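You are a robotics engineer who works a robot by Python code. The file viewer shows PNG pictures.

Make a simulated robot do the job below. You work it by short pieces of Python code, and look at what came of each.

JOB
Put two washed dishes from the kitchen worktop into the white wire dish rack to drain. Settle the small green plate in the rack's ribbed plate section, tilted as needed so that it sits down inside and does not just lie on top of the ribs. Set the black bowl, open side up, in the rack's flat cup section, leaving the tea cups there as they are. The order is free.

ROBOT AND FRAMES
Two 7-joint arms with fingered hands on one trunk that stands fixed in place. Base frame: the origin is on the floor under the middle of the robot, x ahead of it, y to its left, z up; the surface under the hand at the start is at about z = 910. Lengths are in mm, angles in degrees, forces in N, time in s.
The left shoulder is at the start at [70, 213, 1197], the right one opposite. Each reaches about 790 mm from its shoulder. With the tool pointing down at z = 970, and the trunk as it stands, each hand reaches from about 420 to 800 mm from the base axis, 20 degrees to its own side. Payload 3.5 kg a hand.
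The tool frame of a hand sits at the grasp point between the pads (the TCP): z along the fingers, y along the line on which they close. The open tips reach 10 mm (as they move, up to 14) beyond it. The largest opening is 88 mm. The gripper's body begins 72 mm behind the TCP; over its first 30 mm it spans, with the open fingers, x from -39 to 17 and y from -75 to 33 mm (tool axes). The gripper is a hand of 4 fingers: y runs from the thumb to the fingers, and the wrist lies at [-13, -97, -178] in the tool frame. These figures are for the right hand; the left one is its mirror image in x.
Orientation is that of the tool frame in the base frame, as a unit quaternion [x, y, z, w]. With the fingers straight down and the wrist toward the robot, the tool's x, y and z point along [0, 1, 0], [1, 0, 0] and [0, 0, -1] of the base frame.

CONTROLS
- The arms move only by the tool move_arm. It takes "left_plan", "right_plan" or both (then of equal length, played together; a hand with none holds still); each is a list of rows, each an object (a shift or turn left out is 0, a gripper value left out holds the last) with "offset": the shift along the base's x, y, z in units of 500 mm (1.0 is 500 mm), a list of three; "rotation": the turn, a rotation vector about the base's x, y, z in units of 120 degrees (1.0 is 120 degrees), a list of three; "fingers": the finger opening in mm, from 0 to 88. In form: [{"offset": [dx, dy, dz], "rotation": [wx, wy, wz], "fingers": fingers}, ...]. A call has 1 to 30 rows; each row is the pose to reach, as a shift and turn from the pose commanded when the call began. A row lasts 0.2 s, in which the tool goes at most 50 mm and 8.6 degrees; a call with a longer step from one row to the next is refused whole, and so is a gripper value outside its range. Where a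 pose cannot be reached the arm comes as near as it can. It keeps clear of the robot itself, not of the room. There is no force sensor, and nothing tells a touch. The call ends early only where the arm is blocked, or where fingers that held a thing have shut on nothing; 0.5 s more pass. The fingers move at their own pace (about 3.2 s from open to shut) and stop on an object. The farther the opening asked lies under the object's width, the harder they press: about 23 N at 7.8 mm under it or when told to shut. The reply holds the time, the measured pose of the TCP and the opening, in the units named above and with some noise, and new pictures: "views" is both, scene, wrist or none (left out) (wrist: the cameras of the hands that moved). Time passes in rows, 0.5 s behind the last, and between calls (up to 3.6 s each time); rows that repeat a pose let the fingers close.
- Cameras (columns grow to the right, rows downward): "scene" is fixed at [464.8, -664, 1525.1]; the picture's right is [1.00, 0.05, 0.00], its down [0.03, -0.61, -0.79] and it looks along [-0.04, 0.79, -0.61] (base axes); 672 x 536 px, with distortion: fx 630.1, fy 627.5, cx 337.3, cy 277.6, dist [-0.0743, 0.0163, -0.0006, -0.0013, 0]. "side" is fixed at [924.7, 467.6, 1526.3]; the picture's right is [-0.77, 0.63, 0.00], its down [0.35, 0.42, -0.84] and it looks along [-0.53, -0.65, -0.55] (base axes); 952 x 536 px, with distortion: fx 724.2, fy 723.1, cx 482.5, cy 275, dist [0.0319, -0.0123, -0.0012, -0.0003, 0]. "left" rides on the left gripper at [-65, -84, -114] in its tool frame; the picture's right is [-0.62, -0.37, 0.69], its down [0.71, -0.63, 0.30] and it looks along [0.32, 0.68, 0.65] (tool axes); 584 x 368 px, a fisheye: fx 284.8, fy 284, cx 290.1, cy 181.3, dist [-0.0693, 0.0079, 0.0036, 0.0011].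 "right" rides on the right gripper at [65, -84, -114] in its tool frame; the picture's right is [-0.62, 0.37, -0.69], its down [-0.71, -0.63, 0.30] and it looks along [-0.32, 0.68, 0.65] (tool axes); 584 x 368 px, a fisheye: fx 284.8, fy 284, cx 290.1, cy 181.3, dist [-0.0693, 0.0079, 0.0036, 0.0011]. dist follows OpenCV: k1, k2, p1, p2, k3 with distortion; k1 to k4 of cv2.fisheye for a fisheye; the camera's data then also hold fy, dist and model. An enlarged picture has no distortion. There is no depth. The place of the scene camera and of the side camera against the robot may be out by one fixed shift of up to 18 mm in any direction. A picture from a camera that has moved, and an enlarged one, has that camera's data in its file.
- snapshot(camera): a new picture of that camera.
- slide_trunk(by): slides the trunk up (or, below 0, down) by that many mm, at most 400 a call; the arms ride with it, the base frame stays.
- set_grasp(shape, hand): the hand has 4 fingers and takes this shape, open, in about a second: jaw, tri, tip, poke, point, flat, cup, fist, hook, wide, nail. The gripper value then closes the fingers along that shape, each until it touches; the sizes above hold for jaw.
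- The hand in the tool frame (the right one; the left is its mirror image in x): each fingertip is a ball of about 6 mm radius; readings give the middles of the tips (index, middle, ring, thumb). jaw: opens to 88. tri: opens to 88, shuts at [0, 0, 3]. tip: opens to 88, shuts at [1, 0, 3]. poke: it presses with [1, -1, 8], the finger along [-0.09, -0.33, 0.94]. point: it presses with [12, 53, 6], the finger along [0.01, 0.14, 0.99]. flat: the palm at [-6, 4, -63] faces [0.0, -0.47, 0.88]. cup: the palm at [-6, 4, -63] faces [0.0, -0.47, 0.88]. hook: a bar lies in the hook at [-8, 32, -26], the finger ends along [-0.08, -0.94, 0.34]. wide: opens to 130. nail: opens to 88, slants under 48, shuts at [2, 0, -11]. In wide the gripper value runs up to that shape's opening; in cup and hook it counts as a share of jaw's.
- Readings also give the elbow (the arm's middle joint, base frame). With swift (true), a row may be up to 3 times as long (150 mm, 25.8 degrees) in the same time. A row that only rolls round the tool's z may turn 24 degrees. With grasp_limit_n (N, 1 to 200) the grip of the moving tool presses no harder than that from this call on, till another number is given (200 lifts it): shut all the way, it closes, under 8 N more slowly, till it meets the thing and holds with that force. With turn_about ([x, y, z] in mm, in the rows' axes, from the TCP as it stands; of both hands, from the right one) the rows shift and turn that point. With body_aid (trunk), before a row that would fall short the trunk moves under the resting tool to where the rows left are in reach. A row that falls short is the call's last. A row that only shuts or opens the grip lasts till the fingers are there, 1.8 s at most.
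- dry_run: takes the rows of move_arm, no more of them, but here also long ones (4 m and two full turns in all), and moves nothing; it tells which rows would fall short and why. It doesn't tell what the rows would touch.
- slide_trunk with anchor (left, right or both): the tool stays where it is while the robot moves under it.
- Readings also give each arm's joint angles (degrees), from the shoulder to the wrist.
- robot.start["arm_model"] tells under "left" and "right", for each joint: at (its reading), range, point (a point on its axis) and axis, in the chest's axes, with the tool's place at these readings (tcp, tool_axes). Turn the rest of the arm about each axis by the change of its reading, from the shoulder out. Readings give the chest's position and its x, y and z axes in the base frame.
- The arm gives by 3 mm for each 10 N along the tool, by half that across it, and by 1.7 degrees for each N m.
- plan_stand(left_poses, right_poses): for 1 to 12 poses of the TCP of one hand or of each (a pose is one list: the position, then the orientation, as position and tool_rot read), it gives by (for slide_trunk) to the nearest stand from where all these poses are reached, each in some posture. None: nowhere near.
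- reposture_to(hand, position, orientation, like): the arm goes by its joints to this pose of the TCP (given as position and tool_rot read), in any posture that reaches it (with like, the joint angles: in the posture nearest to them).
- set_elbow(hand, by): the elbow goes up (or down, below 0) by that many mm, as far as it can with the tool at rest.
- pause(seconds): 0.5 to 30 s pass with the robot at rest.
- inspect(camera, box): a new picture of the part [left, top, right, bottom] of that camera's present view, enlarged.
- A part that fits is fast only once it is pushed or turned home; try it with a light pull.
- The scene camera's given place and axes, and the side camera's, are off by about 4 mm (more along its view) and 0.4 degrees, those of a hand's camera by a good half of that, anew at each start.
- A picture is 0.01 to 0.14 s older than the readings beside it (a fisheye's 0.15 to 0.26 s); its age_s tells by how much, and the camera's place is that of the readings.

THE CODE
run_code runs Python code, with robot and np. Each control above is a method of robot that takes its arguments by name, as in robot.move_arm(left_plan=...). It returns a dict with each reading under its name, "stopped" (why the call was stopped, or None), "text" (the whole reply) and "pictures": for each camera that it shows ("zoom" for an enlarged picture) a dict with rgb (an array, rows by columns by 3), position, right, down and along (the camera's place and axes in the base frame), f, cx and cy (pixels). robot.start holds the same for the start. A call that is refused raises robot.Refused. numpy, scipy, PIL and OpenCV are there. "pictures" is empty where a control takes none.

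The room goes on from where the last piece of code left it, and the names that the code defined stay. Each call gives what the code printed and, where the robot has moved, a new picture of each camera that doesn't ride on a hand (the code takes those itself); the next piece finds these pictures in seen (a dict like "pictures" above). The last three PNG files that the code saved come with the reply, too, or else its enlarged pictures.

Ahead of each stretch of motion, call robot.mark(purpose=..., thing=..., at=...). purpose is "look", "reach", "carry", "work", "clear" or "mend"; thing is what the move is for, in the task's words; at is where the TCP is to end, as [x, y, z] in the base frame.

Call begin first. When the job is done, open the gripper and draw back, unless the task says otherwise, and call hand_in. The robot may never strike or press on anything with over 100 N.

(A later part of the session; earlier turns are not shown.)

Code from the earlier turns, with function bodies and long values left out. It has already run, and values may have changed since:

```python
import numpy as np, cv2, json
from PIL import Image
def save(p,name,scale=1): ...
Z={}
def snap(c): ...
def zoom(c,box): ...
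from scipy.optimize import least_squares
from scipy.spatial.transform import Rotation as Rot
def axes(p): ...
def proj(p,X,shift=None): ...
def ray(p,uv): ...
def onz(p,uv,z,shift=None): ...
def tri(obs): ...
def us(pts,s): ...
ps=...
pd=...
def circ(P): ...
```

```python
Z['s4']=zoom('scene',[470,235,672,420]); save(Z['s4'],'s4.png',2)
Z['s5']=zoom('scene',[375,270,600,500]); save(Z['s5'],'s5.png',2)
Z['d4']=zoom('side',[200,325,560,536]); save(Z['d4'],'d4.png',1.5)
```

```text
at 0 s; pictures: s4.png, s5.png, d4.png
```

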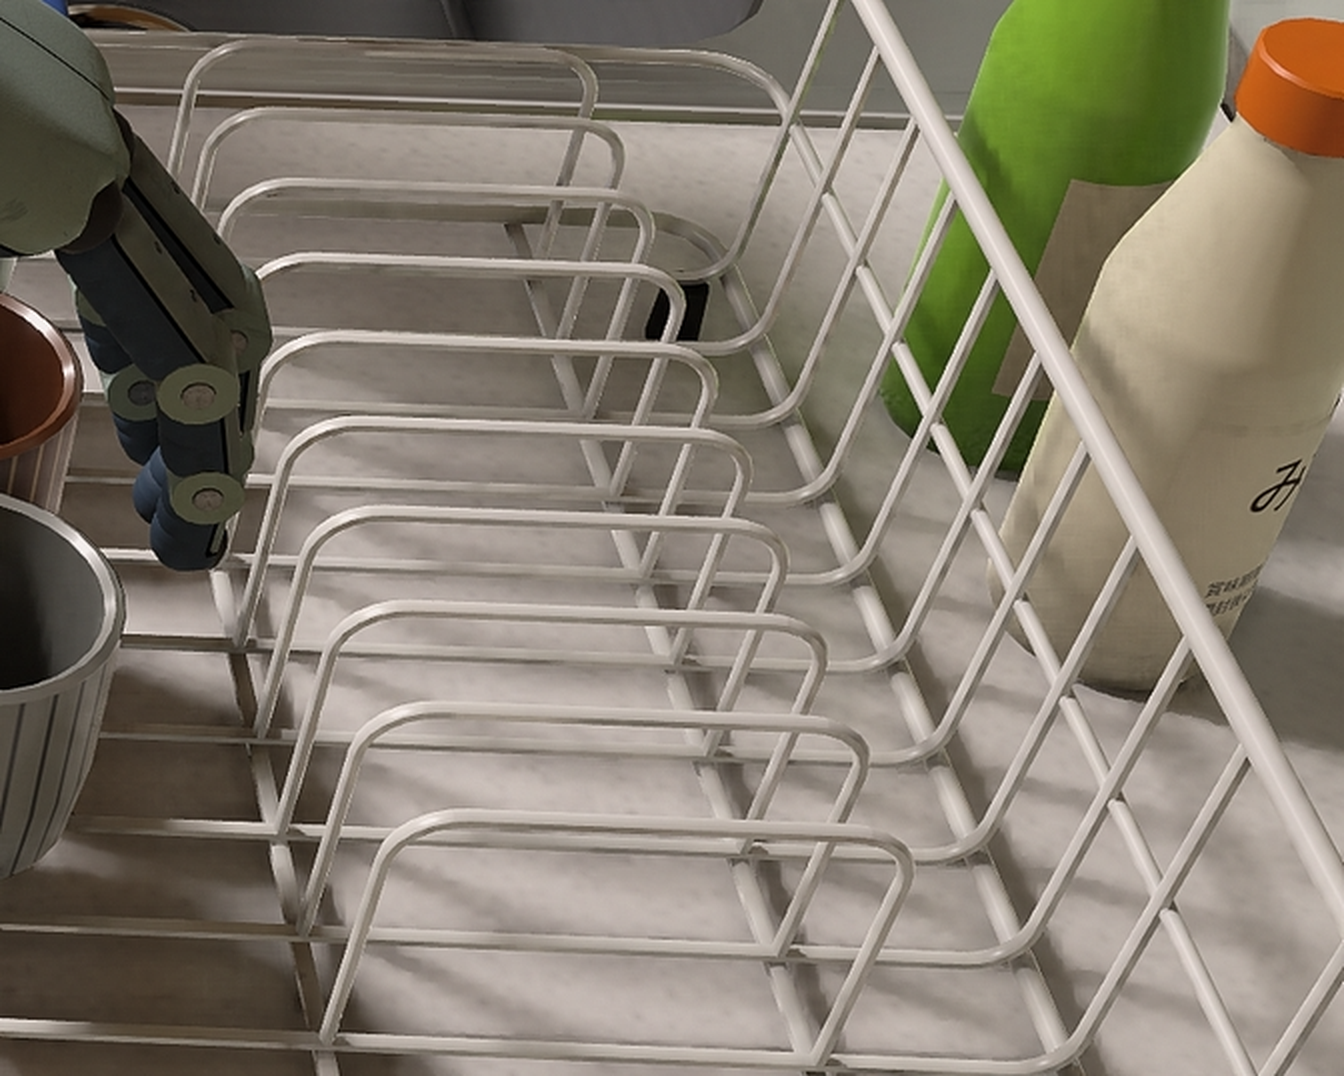

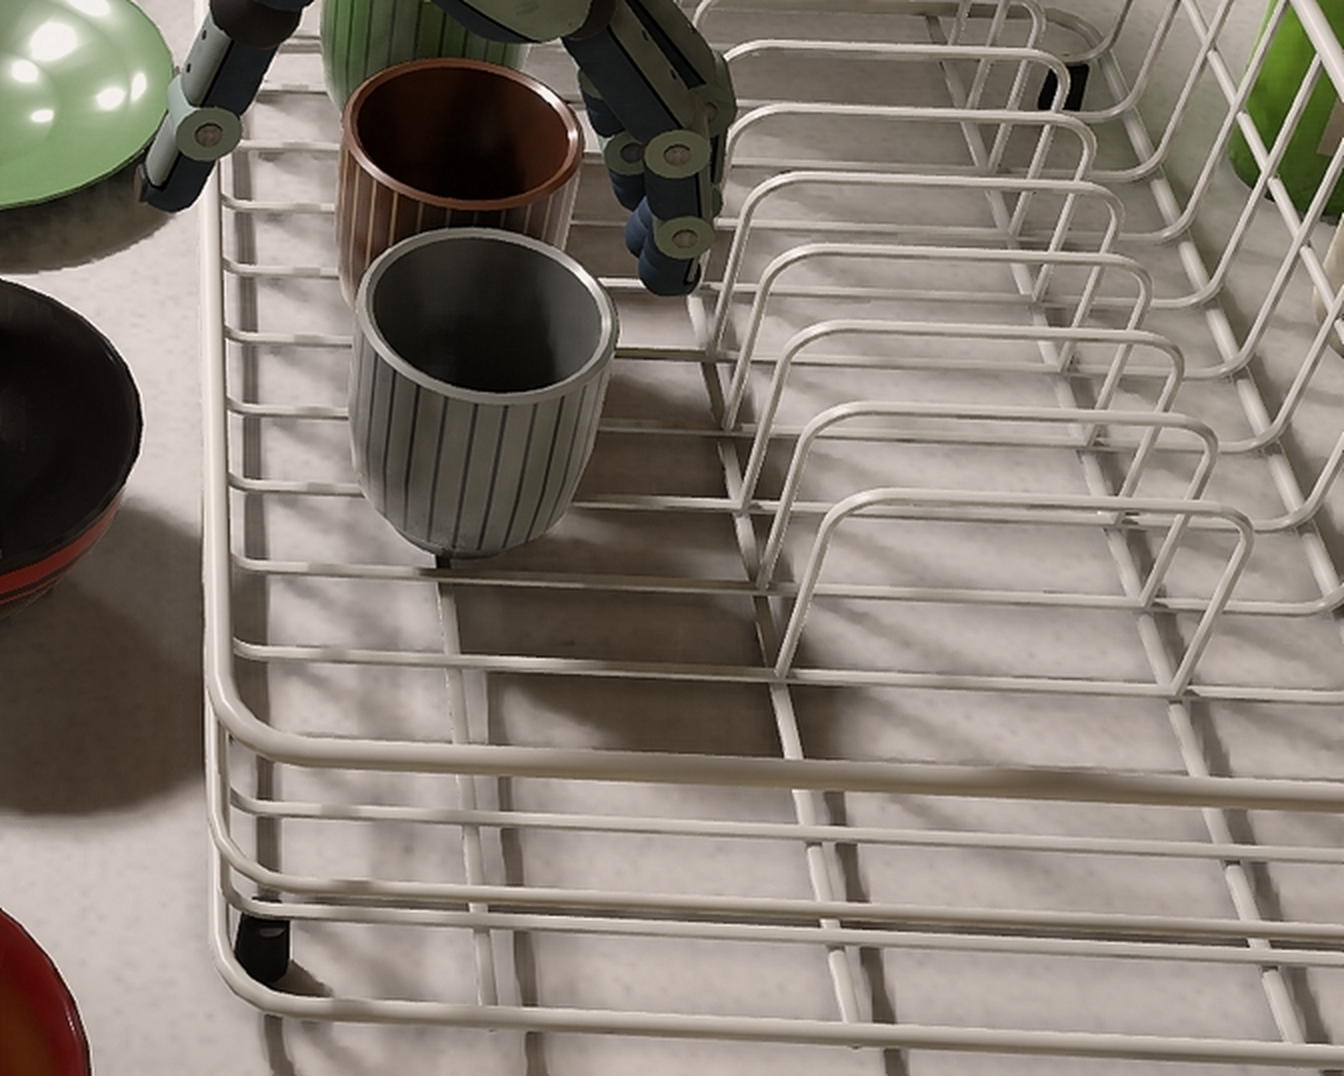

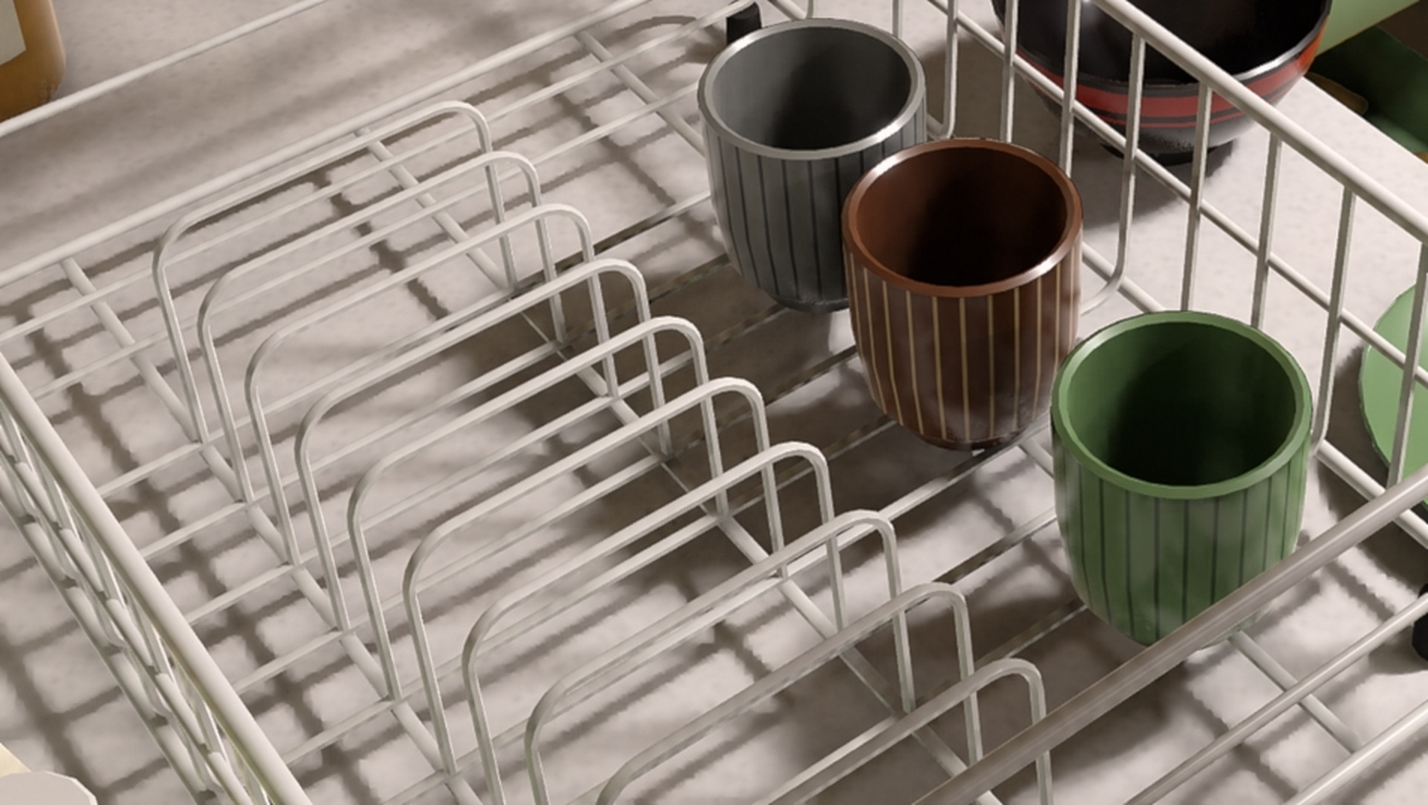

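```python
SC={'s2':1.5,'s3':1.5,'s4':2,'s5':2,'d2':1.3,'d3':1.3,'d4':1.5,'r1':2,'r2':2,'l1':2,'l0':2,'r0':2}
feetA={'s4':{0:(326,1043),1:(303,933),2:(282,830),3:(261,737),4:(241,643)},
'd4':{0:(514,293),1:(563,345),2:(614,398),3:(667,457),4:(723,517),5:(782,580),6:(843,645),7:(910,713)},
'l1':{1:(678,718),2:(622,770),3:(571,820),4:(521,866),5:(477,908),6:(434,948),7:(394,987),8:(357,1022),9:(321,1056)},
'r1':{8:(571,731),7:(623,781),6:(671,825),4:(757,910),3:(797,948),0:(897,1053)}}
feetB={'s4':{0:(817,1064),1:(778,955),2:(742,853),3:(707,756),4:(675,664),5:(644,578),6:(614,496),7:(586,417)},
'd4':{0:(200,443),1:(246,502),2:(295,565),3:(343,630),4:(396,700),5:(452,772)}}
tops={'s4':{0:[(480,818),(820,830)],1:[(440,710),(780,721)],2:[(410,607),(750,620)],3:[(390,512),(710,524)],4:[(360,423),(680,434)],5:[(340,338),(650,349)],6:[(320,259),(620,270)],7:[(300,185),(590,195)],8:[(280,114),(560,123)],9:[(260,46),(540,54)]},
'd4':{0:[(220,205),(420,114)],1:[(260,265),(470,166)],2:[(310,322),(520,219)],3:[(360,383),(570,276)],4:[(410,450),(630,332)],5:[(470,518),(690,395)],6:[(530,594),(750,464)],7:[(600,670),(820,533)]},
'l1':{0:[(620,516),(730,498)],1:[(560,580),(660,571)],2:[(500,638),(590,636)],3:[(450,692),(540,698)],4:[(410,742),(490,754)],5:[(370,790),(440,805)],6:[(330,835),(390,857)]},
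'r1':{9:[(570,551),(690,560)],8:[(630,619),(730,618)],7:[(690,678),(780,670)],6:[(740,735),(820,719)]}}
rims={'grey':{'s5':[(355,305),(380,258),(430,233),(480,228),(540,240),(590,272),(618,320),(605,365),(560,394),(500,405),(440,395),(385,362)],
 'd4':[(698,95),(715,55),(760,28),(820,18),(880,30),(915,55),(926,90),(905,128),(860,152),(800,159),(750,148),(712,122)],
 'r1':[(680,1000),(700,965),(750,948),(800,960),(838,992),(850,1030),(830,1068),(780,1082),(730,1070),(692,1038)],
 'l1':[(733,695),(760,648),(830,595),(920,555),(1010,533),(1070,540),(1091,570),(1065,615),(990,668),(900,707),(810,726),(755,720)]},
'brown':{'s5':[(343,130),(365,85),(410,63),(460,58),(520,72),(565,102),(584,145),(565,185),(520,205),(470,209),(410,197),(365,170)],
 'd4':[(843,215),(865,175),(910,148),(970,138),(1030,152),(1070,182),(1083,220),(1060,262),(1010,289),(950,297),(895,285),(855,255)],
 'r1':[(500,850),(520,815),(570,800),(630,810),(690,842),(722,890),(718,925),(680,949),(630,951),(570,930),(520,890)],
 'l1':[(563,860),(585,815),(640,775),(700,751),(760,743),(810,757),(828,785),(805,828),(750,866),(690,890),(630,900),(585,890)]},
'green':{'d4':[(1052,400),(1075,350),(1125,320),(1185,311),(1245,325),(1292,360),(1312,410),(1295,458),(1250,488),(1190,498),(1125,487),(1075,452)],
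 'r1':[(183,580),(200,555),(250,544),(320,553),(400,585),(470,630),(515,680),(521,710),(500,733),(450,740),(380,728),(300,697),(230,650)],
 'l1':[(388,1020),(405,983),(450,953),(500,942),(550,952),(578,985),(568,1025),(530,1058),(480,1075),(430,1070),(398,1048)]},
'bowl':{'s3':[(117,330),(133,250),(200,165),(300,105),(400,77),(500,69),(600,83),(700,122),(780,183),(830,260),(845,330),(825,410),(770,490),(690,553),(600,582),(500,592),(400,585),(300,558),(210,505),(150,440)],
 'd3':[(273,300),(290,245),(345,185),(420,146),(520,119),(620,114),(720,127),(820,165),(890,215),(925,275),(932,320),(915,385),(860,440),(780,480),(620,508),(500,497),(380,460),(300,385)],
 'r2':[(0,305),(60,238),(150,172),(250,120),(350,85),(470,68),(570,77),(650,110),(695,160),(708,220),(690,290),(640,365),(560,432),(470,487),(380,523),(280,548),(180,557),(90,545),(20,512)]},
'plate':{'s2':((ps+.5)*1.5-.5).tolist(),'d2':((pd+.5)*1.3-.5).tolist(),
 'l0':[(1002,490),(1012,440),(1040,395),(1080,370),(1110,367),(1140,378),(1130,590),(1090,600),(1050,590),(1018,555)],
 'r1':[(0,765),(50,797),(100,838),(130,875),(141,915),(130,955),(90,1000),(40,1035),(0,1056)]}}
def corr(p,dt,dr):
    q=dict(p);R=Rot.from_rotvec(np.radians(dr)).as_matrix()
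    q['position']=np.array(p['position'])+dt
    for a in ['right','down','along']: q[a]=R@np.array(p[a])
    return q
ci={'s':0,'d':1,'r':2,'l':3}
names=list(rims)
def unpack(x):
    sh=x[:3];cam=x[3:27].reshape(4,6);rk=x[27:35];cs=x[35:].reshape(-1,4);return sh,cam,rk,cs
def camof(k,x,p=None):
    sh,cam,rk,cs=unpack(x);i=ci[k[0]]
    return corr(Z[k] if p is None else p,cam[i,:3]+(sh if i<2 else 0),cam[i,3:])
def rackpt(rk,u,v,w):
    c,s=np.cos(np.radians(rk[3])),np.sin(np.radians(rk[3]))
    return np.array([rk[0]+c*u-s*v,rk[1]+s*u+c*v,rk[2]+w])
def res(x):
    sh,cam,rk,cs=unpack(x);C={k:camof(k,x) for k in SC};r=[]
    r+=list(sh/10)
    for i in range(4):
        r+=list(cam[i,:3]/(3 if i<2 else 1.6));r+=list(cam[i,3:]/(0.3 if i<2 else 0.17))
    def ptres(k,uv,X,s=0.7):
        d=ray(C[k],us(uv,SC[k]))[0];v=X-C[k]['position'];return list((v-d*(v@d))/s)
    for k in feetA:
        for i,uv in feetA[k].items(): r+=ptres(k,uv,rackpt(rk,0,i*rk[4],0),1.)
    for k in feetB:
        for i,uv in feetB[k].items(): r+=ptres(k,uv,rackpt(rk,rk[5],i*rk[4],0),1.)
    ex=rackpt(rk,1,0,0)-rackpt(rk,0,0,0)
    for k in tops:
        for i,l in tops[k].items():
            P=rackpt(rk,0,i*rk[4]+rk[7],rk[6])
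            for d in ray(C[k],us(l,SC[k])):
                n=np.cross(d,ex);n/=np.linalg.norm(n);r.append((P-C[k]['position'])@n/0.7)
    for j,nm in enumerate(names):
        for k,l in rims[nm].items():
            P=onz(C[k],us(l,SC[k]),cs[j,2]);r+=list((np.linalg.norm(P[:,:2]-cs[j,:2],axis=1)-cs[j,3])/1.0)
    r+=ptres('s5',(170,188),np.array([480.5,-186,1130.2]),2.5)
    r+=ptres('s5',(668,272),np.array([580.9,-208.1,1131.1]),2.5)
    return np.array(r)
x0=np.r_[np.zeros(27),[660,-130,930,0,30,110,60,0],[580,-70,1000,35],[580,0,1000,35],[580,80,1000,35],[430,-80,970,58],[428,96,925,70]]
sol=least_squares(res,x0,loss='soft_l1');XB=sol.x
np.set_printoptions(precision=2,suppress=True,linewidth=160)
sh,cam,rk,cs=unpack(XB);print(sh);print(cam);print(rk);print(dict(zip(names,cs)));print(np.sqrt(np.mean(sol.fun**2)),sol.fun[-6:])
cov=np.linalg.inv(sol.jac.T@sol.jac);print(np.sqrt(np.diag(cov))[27:])
```

```text
[-4.3   8.5   0.14]
[[-0.13  4.76 -0.81 -0.   -0.3   0.16]
 [-0.23 -2.58  0.82 -0.23  0.34  0.  ]
 [-1.19 -0.52  1.4   0.05 -0.04 -0.01]
 [ 0.73  1.7  -0.22  0.01 -0.3   0.06]]
[ 650.82 -144.29  931.6    -0.01   30.11  102.5    75.83   -6.33]
{'grey': array([ 570.05,  -89.45, 1006.4 ,   33.87]), 'brown': array([ 570.28,  -14.17, 1006.4 ,   33.8 ]), 'green': array([ 569.66,   80.98, 1006.25,   33.91]), 'bowl': array([422.63, -99.71, 970.05,  58.41]), 'plate': array([422.55, 100.68, 931.23,  69.67])}
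0.5147559608670366 [ 0.01  0.45  0.53 -0.42  0.45  0.38]
[1.61 1.54 2.07 0.17 0.15 0.65 0.5  0.29 1.37 1.46 1.76 0.24 1.37 1.51 1.76 0.23 1.38 1.71 1.77 0.25 1.35 1.46 1.92 0.32 1.46 1.74 2.07 0.37]
at 0 s; pictures: none, as the robot has not moved
```

```python
SC.update({'s1':1,'d1':1})
C={k:camof(k,XB) for k in SC}
def T(*obs): 
    X,e=tri([(C[k],us(uv,SC[k])) for k,uv in obs]);return X.round(1),e
def lineint(obs,ax):
    # line parallel to base axis ax, from rays
    o=[i for i in range(3) if i!=ax];A=[];b=[]
    for k,uv in obs:
        d=ray(C[k],us(uv,SC[k]))[0][o];n=np.array([-d[1],d[0]]);n/=np.linalg.norm(n);A.append(n);b.append(n@C[k]['position'][o])
    s=np.linalg.lstsq(np.array(A),np.array(b),rcond=None)[0];return s.round(1),(np.array(A)@s-b).round(1)
print('top rail near x',lineint([('s5',(213,400)),('s5',(216,600)),('d3',(400,258)),('d3',(800,550)),('r1',(200,790)),('l1',(900,905))],1))
print('top rail -y',lineint([('s5',(500,760)),('s5',(1200,790)),('d1',(200,143)),('d1',(350,85)),('l1',(800,200))],0))
print('top rail +y',lineint([('s1',(400,42)),('d2',(300,495)),('r1',(300,341))],0))
print('top rail far x',lineint([('s4',(1040,360)),('s4',(1200,635)),('d1',(150,390)),('r1',(900,645)),('l1',(400,548))],1))
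print('mid rail -y',lineint([('s5',(600,897)),('d1',(300,165)),('l1',(800,340))],0))
print('bot rail -y',lineint([('s5',(600,1022)),('d4',(200,195)),('l1',(800,463))],0))
print('mid rail near x',lineint([('d3',(260,400)),('s5',(222,800))],1))
print('long wire 1',lineint([('s5',(452,630)),('s5',(485,980)),('d4',(620,70)),('d4',(1290,688)),('l1',(460,1152))],1))
print('long wire 2',lineint([('s5',(790,740)),('s5',(845,1000)),('d4',(400,172)),('d4',(810,612)),('l1',(900,505))],1))
print('floor wire 0',lineint([('s5',(600,667)),('d4',(650,223))],0))
print('floor wire -2',lineint([('s5',(600,825)),('d4',(550,92))],0))
print('worktop edge',lineint([('s3',(232,0)),('s3',(107,800)),('d2',(1010,415)),('d2',(1230,568)),('r2',(400,526)),('r2',(750,656))],1))
print('foot',T(('s5',(262,975)),('d1',(438,200))))
for uv in [(600,667),(600,825),(600,922)]: print(onz(C['s5'],us(uv,2),931.6))
pb=[(365,290),(385,248),(430,215),(490,200),(540,210),(560,243),(545,282),(500,318),(440,336),(390,328)]
for z in [915,920,925]: print(z,circ(onz(C['r2'],us(pb,2),z)), circ(onz(C['s3'],us([(372,550),(400,505),(450,475),(500,467),(550,480),(590,512),(607,550)],1.5),z)))
pf=[(345,415),(370,365),(430,328),(510,312),(590,330),(645,365),(665,410),(640,465),(580,500),(500,512),(420,498),(365,462)]
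for z in [913,916,919]: print(z,circ(onz(C['s2'],us(pf,1.5),z)))
print('bowl foot',np.linalg.norm(onz(C['d3'],us([(490,612),(530,636),(620,650),(700,637),(745,600)],1.3),910)[:,:2]-cs[3,:2],axis=1), np.linalg.norm(onz(C['s3'],us([(440,684),(490,688),(520,686)],1.5),910)[:,:2]-cs[3,:2],axis=1))
Z['d5']=zoom('side',[290,0,520,245]); save(Z['d5'],'d5.png',1.3)
Z['s6']=zoom('scene',[270,80,530,350]); save(Z['s6'],'s6.png',1.7)
Z['d6']=zoom('side',[610,100,860,410]); save(Z['d6'],'d6.png',1.3)
```

```text
top rail near x (array([ 495.3, 1031.5]), array([-0.3, -0. ,  0. ,  0. , -0.7,  1. ]))
top rail -y (array([-256.9, 1032.7]), array([ 0.1, -0.1, -0.3,  0.4, -0. ]))
top rail +y (array([ 157.4, 1032.8]), array([ 0.4,  0. , -0.4]))
top rail far x (array([ 810.2, 1031.8]), array([ 2. , -0.7, -0.5, -0.7, -0.3]))
mid rail -y (array([-253.9,  982.8]), array([ 0. , -0.8,  0.8]))
bot rail -y (array([-250.9,  931. ]), array([-0. , -0.2,  0.2]))
mid rail near x (array([499. , 985.2]), array([0., 0.]))
long wire 1 (array([561.1, 920.4]), array([-6.1, -5.1,  1. ,  0.8,  9.9]))
long wire 2 (array([650.3, 929.8]), array([ 0.3,  0.7, -0.2, -0.1, -0.9]))
floor wire 0 (array([-144.5,  932.1]), array([0., 0.]))
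floor wire -2 (array([-206.8,  947. ]), array([0., 0.]))
worktop edge (array([365.6, 910.2]), array([ 0. , -0.2, -0.2,  0.2,  0. ,  0.2]))
foot (array([ 512.7, -228.8,  911.6]), [0.5, 0.5])
[[ 603.34 -144.06  931.6 ]]
[[ 597.17 -194.91  931.6 ]]
[[ 593.69 -223.55  931.6 ]]
915 (array([422.63, -99.78]), np.float64(21.07360894905281), np.float64(0.2150405832618563)) (array([ 424.09, -100.67]), np.float64(19.530711726918625), np.float64(0.3031775271052478))
920 (array([ 422.98, -100.12]), np.float64(20.754597533102718), np.float64(0.21178530785457975)) (array([ 424.39, -105.18]), np.float64(19.37047527456148), np.float64(0.30069015787557046))
925 (array([ 423.34, -100.46]), np.float64(20.435586117144023), np.float64(0.2085300324473028)) (array([ 424.68, -109.69]), np.float64(19.210238822188913), np.float64(0.2982027886459511))
913 (array([422.11, 104.96]), np.float64(31.70163552430069), np.float64(0.41420586829304606))
916 (array([422.3 , 101.26]), np.float64(31.54609152358383), np.float64(0.41217356816734824))
919 (array([422.49,  97.55]), np.float64(31.39054752286429), np.float64(0.4101412680416945))
bowl foot [23.93 23.65 24.   26.88 28.06] [25.51 25.49 25.83]
at 0 s; pictures: d5.png, s6.png, d6.png
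```

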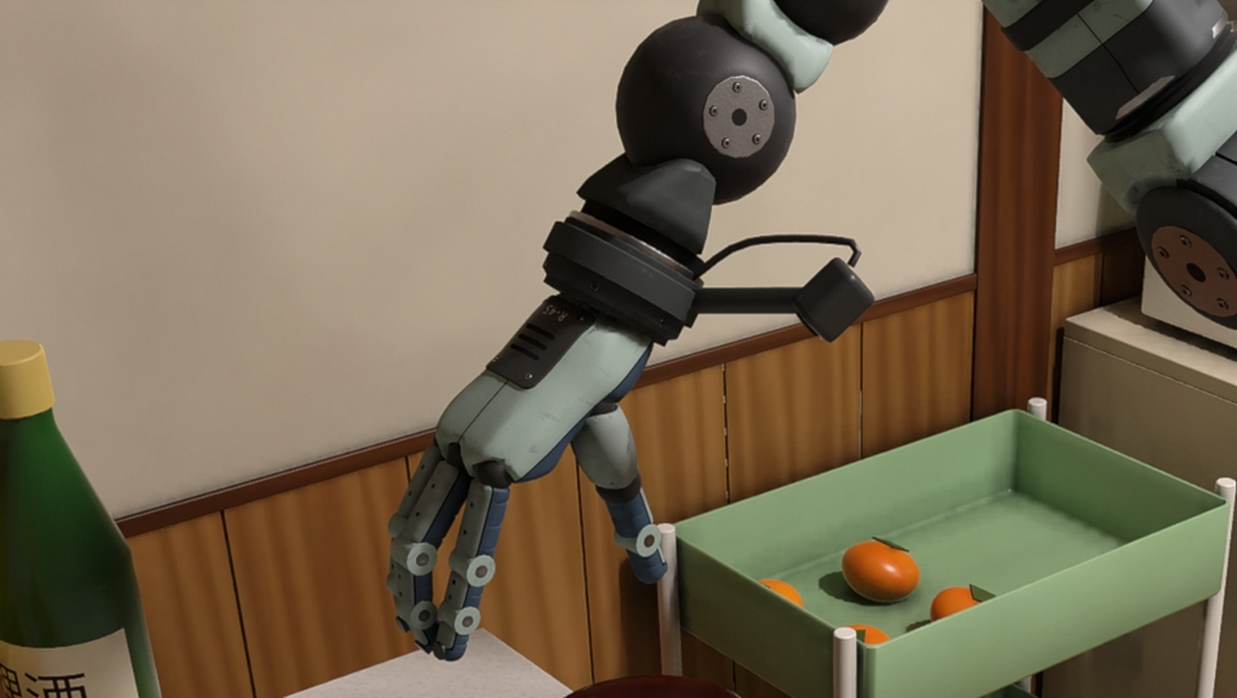

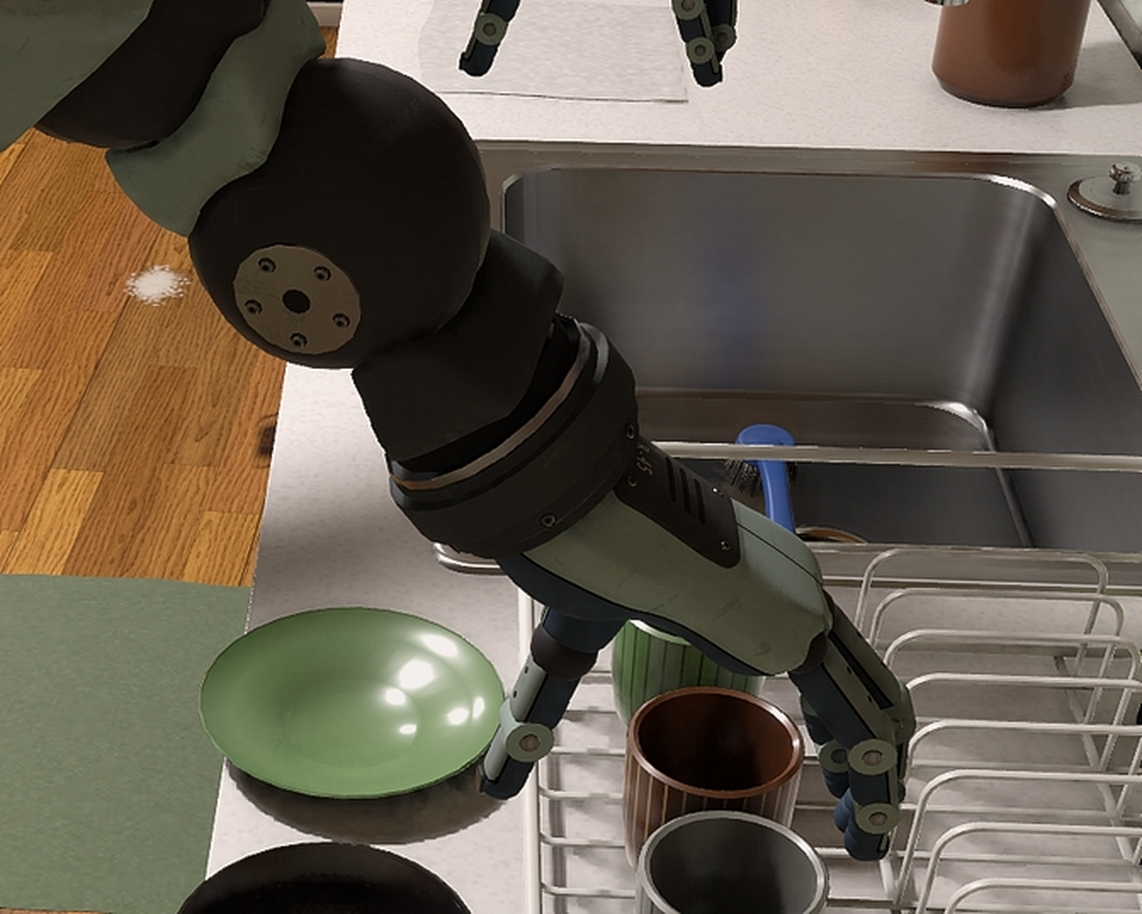

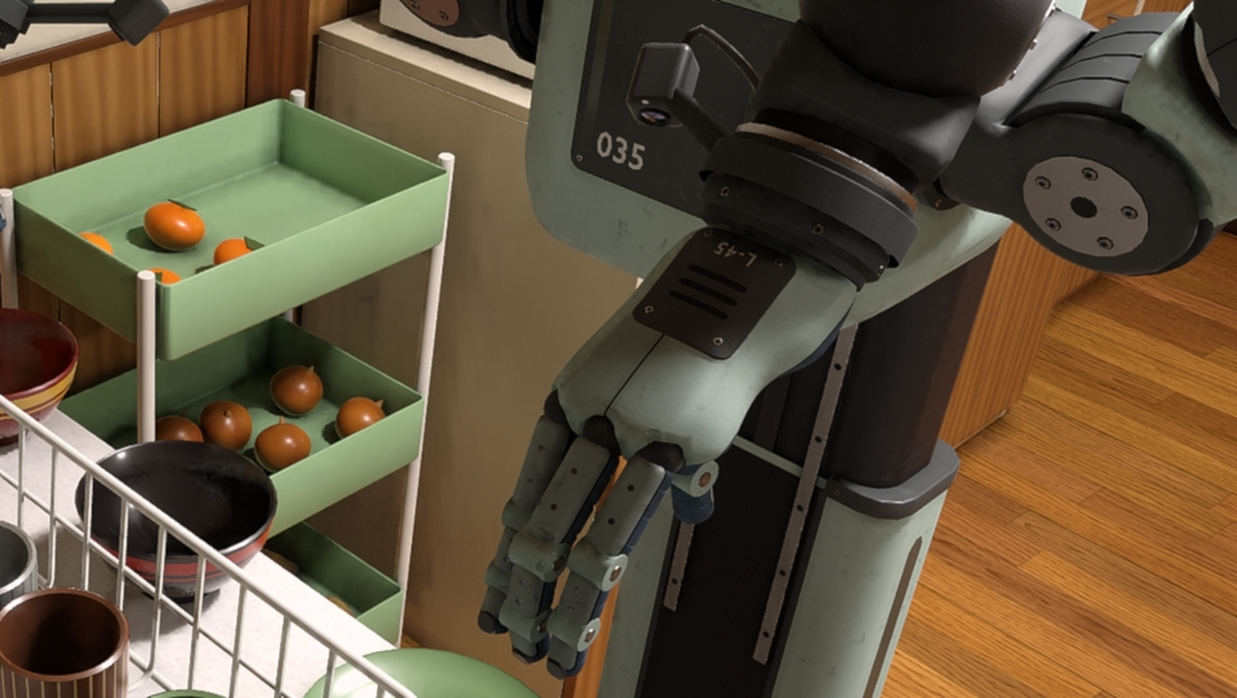

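```python
SC.update({'s6':1.7,'d5':1.3,'d6':1.3})
C={k:camof(k,XB) for k in SC}
S0=robot.start
def pose(r,h): return np.array(r[h+'_position'],float),Rot.from_quat(r[h+'_tool_rot']).as_matrix()
pR,RR=pose(S0,'right')
def ontoolx(k,uv,x,p=pR,R=RR):
    d=R.T@ray(C[k],us(uv,SC[k]))[0];o=R.T@(C[k]['position']-p);return (o+d*(x-o[0])/d[0]).round(1)
for n,k,uv,x in [('thIP','s6',(529,742),-8),('thIP','d5',(649,541),8),('thtip','s6',(503,785),0),('thtip','d5',(650,568),0),('thMCP','s6',(560,652),0),('thMCP','d5',(620,488),0),('thbase','d5',(595,415),0),('ringPIP','s6',(873,757),-33),('ringDIP','s6',(878,818),-31),('ringMCP','s6',(812,655),-32),('idxPIP','d5',(481,571),15),('idxDIP','d5',(467,621),13),('idxMCP','d5',(490,473),9),('idxtip','d5',(450,645),5),('ringedge','s6',(395,500),-13),('ringedge','s6',(625,370),-13),('wrist','s6',(338,212),-13),('cam','d5',(835,300),68)]:
    print(n,k,ontoolx(k,uv,x))
Z['r3']=zoom('right',[100,130,300,330]);SC['r3']=1;C['r3']=camof('r3',XB)
def rect(c,z,xr,yr,s=3):
    xs=np.arange(xr[0],xr[1],1/s);ys=np.arange(yr[1],yr[0],-1/s);X,Y=np.meshgrid(xs,ys)
    uv=proj(c,np.c_[X.ravel(),Y.ravel(),np.full(X.size,z)]).astype(np.float32)
    im=cv2.remap(np.asarray(c['rgb']).astype(np.uint8),uv[:,0].reshape(X.shape),uv[:,1].reshape(X.shape),cv2.INTER_CUBIC)
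    for y in range(int(np.ceil(yr[0]/20))*20,yr[1],20):
        v=int((yr[1]-y)*s);cv2.line(im,(0,v),(15,v),(255,0,0),1);cv2.putText(im,str(y),(16,v+4),0,.4,(255,0,0),1)
    for x in range(int(np.ceil(xr[0]/20))*20,xr[1],20):
        u=int((x-xr[0])*s);cv2.line(im,(u,0),(u,15),(255,0,0),1);cv2.putText(im,str(x),(u-12,28),0,.4,(255,0,0),1)
    return im
Image.fromarray(np.hstack([rect(C['r3'],931.6,(470,690),(-280,-60)),rect(C['s5'],931.6,(470,690),(-280,-60))])).save('rect.png')
# bowl profile from silhouettes
for k,l in [('s3',[(160,482),(185,522),(230,572),(300,625),(360,660),(800,478),(770,528),(720,580),(660,630),(600,660)]),('d3',[(905,425),(875,477),(835,525),(780,577),(745,597),(345,490),(400,552),(470,600)])]:
    for uv in l:
        print(k,uv,[round(float(np.linalg.norm(onz(C[k],us(uv,SC[k]),z)[0,:2]-cs[3,:2])),1) for z in range(965,915,-5)])
```

```text
thIP s6 [ -8.  -43.3 -18.5]
thIP d5 [  8.  -43.1 -16.9]
thtip s6 [  0.  -49.5   4.7]
thtip d5 [  0.  -48.2   0.3]
thMCP s6 [  0.  -36.1 -44.5]
thMCP d5 [  0.  -35.7 -40.2]
thbase d5 [  0.  -26.  -74.6]
ringPIP s6 [-33.   46.1 -38.3]
ringDIP s6 [-31.   51.3 -15.2]
ringMCP s6 [-32.   25.7 -70.5]
idxPIP d5 [ 15.   39.9 -32.4]
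idxDIP d5 [ 13.   47.3 -12.2]
idxMCP d5 [  9.   28.5 -68.2]
idxtip d5 [ 5.  51.6  0.4]
ringedge s6 [ -13.   -82.3 -101. ]
ringedge s6 [ -13.   -26.9 -140.8]
wrist s6 [ -13.   -96.9 -180.2]
cam d5 [  68.   -93.9 -125.3]
s3 (160, 482) [58.7, 56.8, 55.3, 54.1, 53.3, 52.9, 52.9, 53.3, 54.2, 55.4]
s3 (185, 522) [60.2, 57.7, 55.4, 53.4, 51.8, 50.6, 49.7, 49.3, 49.2, 49.7]
s3 (230, 572) [62.5, 59.3, 56.2, 53.4, 50.7, 48.4, 46.3, 44.7, 43.4, 42.6]
s3 (300, 625) [66.0, 62.2, 58.4, 54.7, 51.1, 47.7, 44.4, 41.4, 38.6, 36.1]
s3 (360, 660) [69.4, 65.3, 61.2, 57.2, 53.1, 49.2, 45.3, 41.5, 37.8, 34.3]
s3 (800, 478) [58.6, 56.6, 55.0, 53.8, 53.0, 52.5, 52.5, 52.9, 53.6, 54.8]
s3 (770, 528) [60.7, 58.0, 55.6, 53.4, 51.5, 50.0, 48.9, 48.2, 47.9, 48.1]
s3 (720, 580) [63.3, 59.9, 56.6, 53.5, 50.6, 48.0, 45.7, 43.7, 42.1, 40.9]
s3 (660, 630) [67.2, 63.3, 59.5, 55.8, 52.1, 48.6, 45.2, 42.1, 39.1, 36.5]
s3 (600, 660) [69.7, 65.5, 61.4, 57.3, 53.3, 49.3, 45.4, 41.5, 37.8, 34.2]
d3 (905, 425) [59.3, 57.0, 55.4, 54.5, 54.3, 55.0, 56.4, 58.5, 61.2, 64.5]
d3 (875, 477) [63.1, 59.4, 56.1, 53.4, 51.3, 50.0, 49.5, 49.7, 50.8, 52.7]
d3 (835, 525) [68.3, 63.5, 59.0, 54.9, 51.2, 48.0, 45.5, 43.7, 42.8, 42.8]
d3 (780, 577) [75.9, 70.4, 65.1, 59.9, 54.9, 50.1, 45.7, 41.7, 38.3, 35.6]
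d3 (745, 597) [78.9, 73.2, 67.5, 62.0, 56.6, 51.3, 46.2, 41.4, 37.0, 33.1]
d3 (345, 490) [65.2, 60.9, 57.0, 53.5, 50.6, 48.4, 46.9, 46.3, 46.5, 47.5]
d3 (400, 552) [73.1, 67.8, 62.6, 57.7, 53.1, 48.8, 44.9, 41.6, 39.0, 37.2]
d3 (470, 600) [80.1, 74.3, 68.6, 62.9, 57.3, 51.8, 46.5, 41.4, 36.6, 32.2]
at 0 s; pictures: rect.png
```

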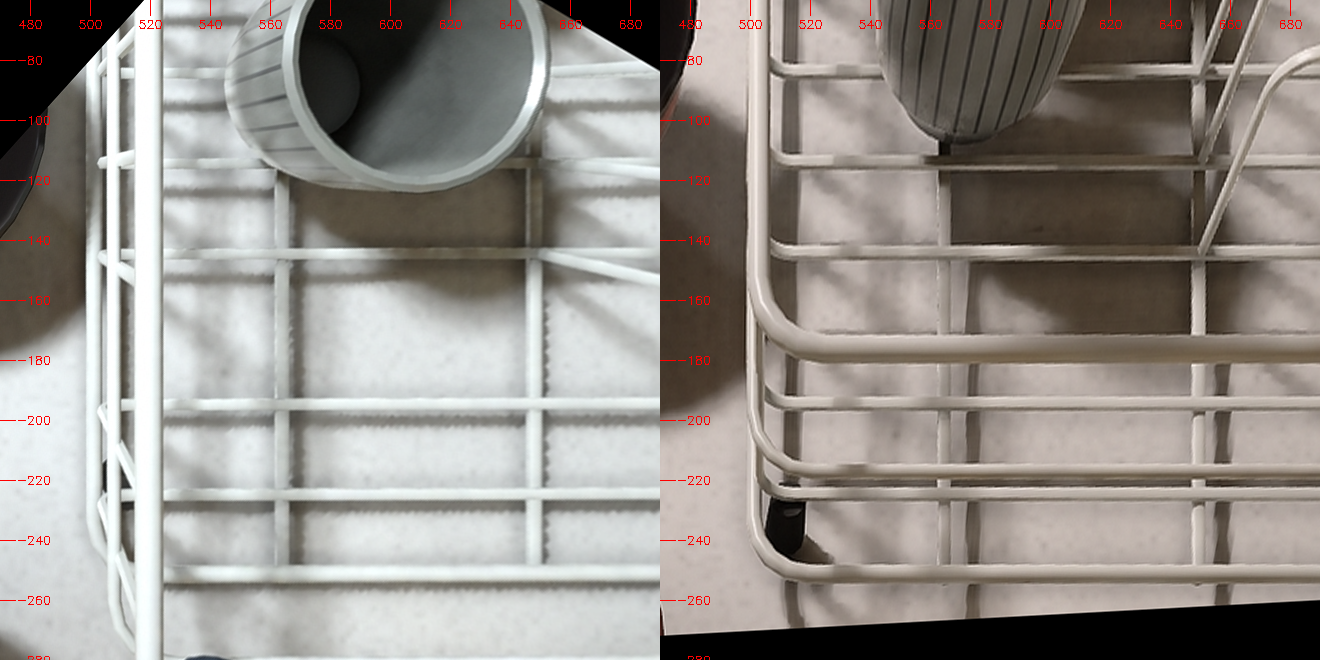

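```python
from scipy.spatial.transform import Slerp, RotationSpline
from scipy.interpolate import PchipInterpolator, CubicSpline
CMD={h:pose(S0,h) for h in ['left','right']}
GAP={'left':88.,'right':88.}
def Rv(ax,deg): 
    v={'x':[1,0,0],'y':[0,1,0],'z':[0,0,1]}[ax] if isinstance(ax,str) else np.array(ax)/np.linalg.norm(ax)
    return Rot.from_rotvec(np.radians(deg)*np.array(v,float)).as_matrix()
R0=np.array([[0,1,0],[1,0,0],[0,0,-1.]]).T
def ang(A,B): return np.degrees(Rot.from_matrix(A@B.T).magnitude())
def path(h,wps,step=40,rstep=7.5,start=None,ease=(True,True),g0=None):
    p0,Q0=CMD[h] if start is None else start
    P=[p0]+[np.array(w[0],float) for w in wps];Q=[Q0]+[w[1] for w in wps]
    G=[GAP[h] if g0 is None else g0]
    for w in wps: G.append(w[2] if len(w)>2 and w[2] is not None else G[-1])
    t=np.r_[0,np.cumsum([max(np.linalg.norm(P[i+1]-P[i])/step,ang(Q[i+1],Q[i])/rstep,1e-3) for i in range(len(wps))])]
    fp=PchipInterpolator(t,np.array(P))
    q=Rot.from_matrix(np.array(Q)).as_quat()
    for i in range(1,len(q)):
        if q[i]@q[i-1]<0:q[i]*=-1
    fq=PchipInterpolator(t,q)
    tt=np.linspace(0,t[-1],600);pp=fp(tt);rr=Rot.from_quat(fq(tt))
    ds=np.maximum(np.linalg.norm(np.diff(pp,axis=0),axis=1)/step,np.degrees((rr[1:]*rr[:-1].inv()).magnitude())/rstep)+1e-9
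    s=np.r_[0,np.cumsum(ds)]
    n=1
    while True:
        w=np.ones(n)
        for i,v in enumerate([.35,.7]):
            if i<n:
                if ease[0]: w[i]=min(w[i],v)
        for i,v in enumerate([.2,.45,.75]):
            if i<n:
                if ease[1]: w[-1-i]=min(w[-1-i],v)
        if w.sum()>=s[-1]:break
        n+=1
    ts=np.interp(np.cumsum(w)/w.sum()*s[-1],s,tt)
    return [(fp(a),Rot.from_quat(fq(a)).as_matrix(),float(np.interp(a,t,G))) for a in ts]
def rows(h,pl):
    p0,Q0=CMD[h]
    return [dict(offset=((p-p0)/500).tolist(),rotation=(np.degrees(Rot.from_matrix(Q@Q0.T).as_rotvec())/120).tolist(),**({} if g is None else {'fingers':round(g,1)})) for p,Q,g in pl]
def dry(h,pl): 
    r=robot.dry_run(**{h+'_plan':rows(h,pl)});print(r['text']);return r
LOG=[]
def go(h,pl,**kw):
    r=robot.move_arm(**{h+'_plan':rows(h,pl)},**kw);LOG.append(r)
    CMD[h]=(np.array(pl[-1][0]),pl[-1][1])
    if pl[-1][2] is not None: GAP[h]=pl[-1][2]
    p,Q=pose(r,h);print('stopped',r['stopped'],'| pos',p,'err',(p-CMD[h][0]).round(1),np.degrees(Rot.from_matrix(Q@CMD[h][1].T).as_rotvec()).round(1),'gap',r[h+'_finger_gap'],'\n tips',r[h+'_fingertips'],'\n joints',r[h+'_joint angles'],'elbow',r[h+'_elbow'],'chest',r['chest position'])
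    return r
AM=S0['arm_model'];CH=np.array(S0['chest position']);CA=np.array(S0['chest axes']).T
def fk(h,q,dz=0):
    m=AM[h];R=np.eye(3);t=np.zeros(3);pts=[]
    for i in range(7):
        p=np.array(m['point'][i]);pts.append(R@p+t)
        Ri=Rv(m['axis'][i],q[i]-m['at'][i]);t=R@(p-Ri@p)+t;R=R@Ri
    o=CH+[0,0,dz]
    return CA@(R@np.array(m['tcp'])+t)+o,CA@R@np.array(m['tool_axes']).T,np.array(pts)@CA.T+o
def ik(h,p,Q,q0,dz=0,w=0.02):
    rg=np.array(AM[h]['range'])
    def f(q):
        a,B,_=fk(h,q,dz);return np.r_[a-p,3*np.degrees(Rot.from_matrix(B@Q.T).as_rotvec()),w*(q-q0)]
    s=least_squares(f,np.clip(q0,rg[:,0]+3.1,rg[:,1]-3.1),bounds=(rg[:,0]+3,rg[:,1]-3));return s.x,np.linalg.norm(s.fun[:6])
def track(h,pl,q=None,every=3):
    q=np.array(AM[h]['at']) if q is None else np.array(q)
    for i,(p,Q,g) in enumerate(pl):
        q,e=ik(h,p,Q,q)
        if i%every==0 or i==len(pl)-1 or e>1: pts=fk(h,q)[2];print(i,p.round(0),q.round(0),round(e,1),'elb',pts[3].round(0),'wr',pts[5].round(0))
    return q
# bowl
def bowlpose(c,zfoot,phi,tilt=25):
    Q=Rv('z',phi)@Rv('y',tilt)@R0
    return np.array([c[0],c[1],zfoot+46])+Rv('z',phi)@[53.7,0,0]-3*Q[:,2],Q
bg,BQ=bowlpose(cs[3,:2],910,85);bp,BPQ=bowlpose((568,-189),933.6,0)
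print(bg,BQ,bp)
pl=path('right',[(bg-70*BQ[:,2]+[0,0,25],BQ,40),(bg,BQ,40)]);q=track('right',pl);dry('right',pl)
pl2=path('right',[(bg+[0,0,150],BQ),(bp+[0,0,130],BPQ),(bp,BPQ)],start=(bg,BQ));track('right',pl2,q)
dry('right',[pl[len(pl)//2],pl[-1]]+pl2[::2]+[pl2[-1]])
```

```text
[427.43 -44.95 958.72] [[-1.    0.08 -0.04]
 [ 0.09  0.9  -0.42]
 [ 0.   -0.42 -0.91]] [ 622.97 -189.    982.32]
0 [ 527. -178. 1131.] [150.  29.  41. 109.  48.  -9. -18.] 0.0 elb [ 224. -338. 1419.] wr [ 433. -193. 1310.]
3 [ 505. -126. 1129.] [149.  25.  44. 108.  43. -17. -31.] 0.0 elb [ 231. -317. 1424.] wr [ 433. -156. 1316.]
6 [ 482.  -80. 1122.] [147.  19.  46. 104.  38. -27. -45.] 0.0 elb [ 244. -289. 1426.] wr [ 440. -115. 1318.]
9 [ 458.  -42. 1107.] [144.  12.  48. 100.  34. -37. -59.] 0.0 elb [ 258. -253. 1424.] wr [ 446.  -71. 1308.]
12 [ 430.  -15. 1049.] [138.   4.  47. 100.  29. -38. -71.] 0.0 elb [ 283. -215. 1405.] wr [ 442.  -29. 1251.]
15 [427. -42. 966.] [129.   6.  41. 105.  26. -25. -74.] 0.0 elb [ 313. -223. 1368.] wr [ 439.  -56. 1168.]
16 [427. -45. 959.] [128.   6.  41. 105.  26. -24. -75.] 0.0 elb [ 315. -224. 1364.] wr [ 439.  -59. 1161.]
every row is in reach
right fingertips at the last pose, as now bent (base frame): [[425.0, -2.0, 937.0], [439.0, -3.0, 935.0], [453.0, -3.0, 938.0], [422.0, -92.0, 979.0]]
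0 [427. -45. 973.] [130.   6.  41. 105.  26. -26. -75.] 0.0 elb [ 310. -226. 1372.] wr [ 439.  -59. 1175.]
3 [ 427.  -45. 1080.] [143.   9.  46. 103.  30. -42. -74.] 0.0 elb [ 263. -239. 1422.] wr [ 439.  -59. 1282.]
6 [ 468.  -75. 1111.] [144.  10.  42.  94.  35. -47. -67.] 0.0 elb [ 262. -247. 1422.] wr [ 475.  -91. 1313.]
9 [ 518. -112. 1112.] [139.  10.  38.  83.  40. -47. -57.] 0.0 elb [ 279. -247. 1406.] wr [ 518. -130. 1314.]
12 [ 568. -148. 1112.] [133.   8.  34.  67.  46. -50. -48.] 0.0 elb [ 301. -236. 1383.] wr [ 561. -165. 1314.]
15 [ 621. -187. 1112.] [123.   1.  22.  43.  47. -62. -37.] 0.0 elb [ 332. -207. 1338.] wr [ 608. -200. 1314.]
18 [ 623. -189. 1008.] [115.   6.  29.  51.  44. -45. -33.] 0.0 elb [ 348. -231. 1301.] wr [ 610. -202. 1210.]
20 [ 623. -189.  982.] [113.   7.  30.  51.  43. -42. -33.] 0.0 elb [ 352. -234. 1288.] wr [ 610. -202. 1184.]
every row is in reach
right fingertips at the last pose, as now bent (base frame): [[665.0, -185.0, 960.0], [665.0, -199.0, 959.0], [667.0, -213.0, 962.0], [576.0, -190.0, 1003.0]]
at 0 s; pictures: scene, side
```

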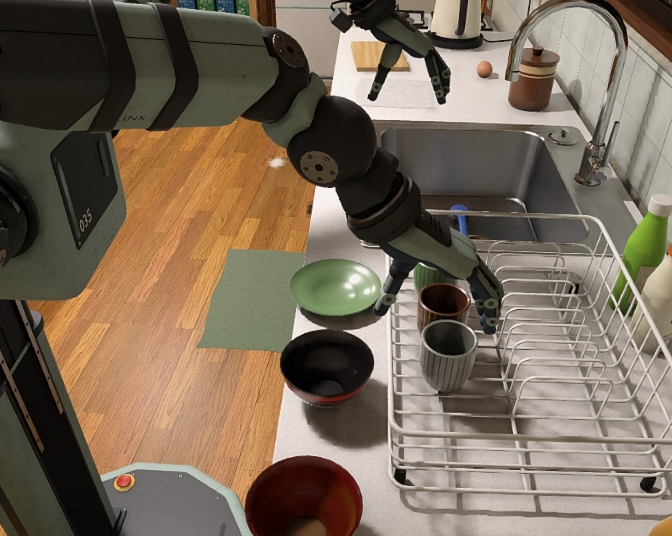

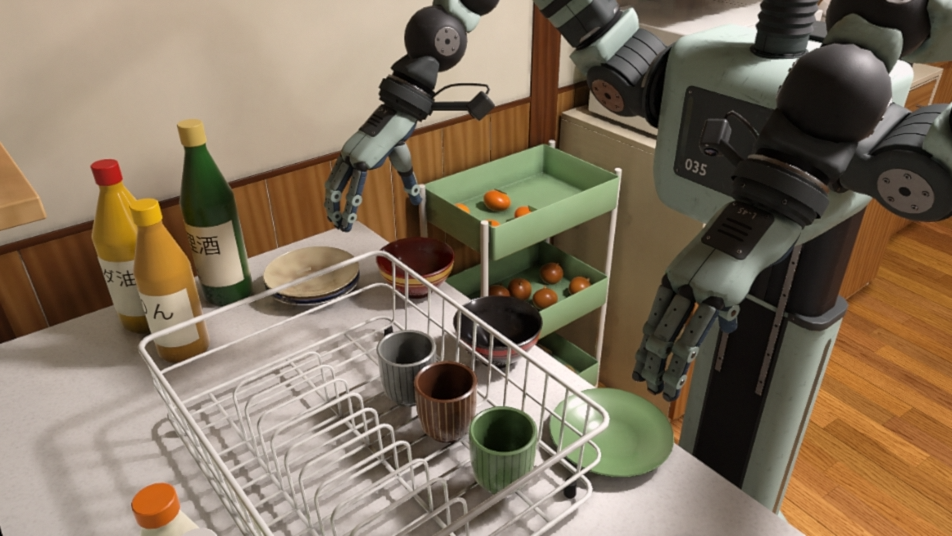

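```python
robot.mark(purpose='reach',thing='black bowl',at=bg.round(0).tolist())
r=robot.set_grasp(shape='tri',hand='right');print(r['text'])
pre=bg-35*BQ[:,2]
pl=path('right',[(bg-75*BQ[:,2]+[0,-8,25],BQ,42),(pre,BQ,36)])
for p,Q,g in pl: print(p.round(0),round(g), (p+Q@np.array([-23,56,3])).round(0))
```

```text
clock: 0.9
left_position: [517.4, 235.3, 1178.3]
left_tool_rot: [0.707, 0.707, -0.001, -0.001]
left_finger_gap: 87.8
left_shape: jaw
left_fingertips: [[-5.2, 48.9, 1.5], [9.0, 50.1, 3.5], [23.3, 50.2, 0.2], [-0.3, -49.5, 0.7]]
left_joint angles: [158.7, 35.7, 37.8, 107.2, 52.3, -15.3, -25.2]
left_elbow: [181.4, 373.2, 1423.5]
right_position: [530.7, -185.4, 1131.2]
right_tool_rot: [0.707, 0.708, 0.0, -0.001]
right_finger_gap: 86.5
right_shape: tri
right_fingertips: [[6.8, 48.8, 2.0], [-7.1, 49.6, 2.8], [-20.7, -5.5, -43.6], [-0.5, -50.0, 0.7]]
right_joint angles: [150.6, 29.5, 40.2, 109.4, 48.5, -7.9, -16.3]
right_elbow: [220.7, -341.1, 1420.4]
trunk travel left (down, up): [-761.0, 79.0]
chest position: [3.2, -0.1, 1197.9]
chest axes: [[1.0, -0.0001, -0.0028], [0.0001, 1.0, -0.0002], [0.0028, 0.0002, 1.0]]
[ 528. -180. 1131.] 87 [ 584. -200. 1127.]
[ 522. -168. 1131.] 86 [ 580. -184. 1126.]
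[ 514. -152. 1130.] 84 [ 574. -162. 1125.]
[ 506. -138. 1129.] 81 [ 566. -140. 1122.]
[ 499. -123. 1128.] 79 [ 559. -119. 1119.]
[ 492. -110. 1127.] 77 [ 550.  -99. 1116.]
[ 484.  -97. 1124.] 74 [ 541.  -79. 1112.]
[ 477.  -84. 1122.] 72 [ 531.  -61. 1107.]
[ 469.  -72. 1118.] 69 [ 520.  -43. 1101.]
[ 462.  -60. 1113.] 66 [ 508.  -26. 1094.]
[ 454.  -48. 1107.] 62 [ 495.   -9. 1085.]
[ 446.  -37. 1097.] 57 [ 481.    6. 1073.]
[ 436.  -26. 1079.] 50 [ 466.   21. 1053.]
[ 430.  -22. 1042.] 41 [ 457.   25. 1016.]
[ 429.  -26. 1015.] 38 [456.  21. 988.]
[429. -29. 998.] 37 [456.  18. 971.]
[429. -30. 990.] 36 [456.  17. 964.]
at 1 s; pictures: scene, side
```

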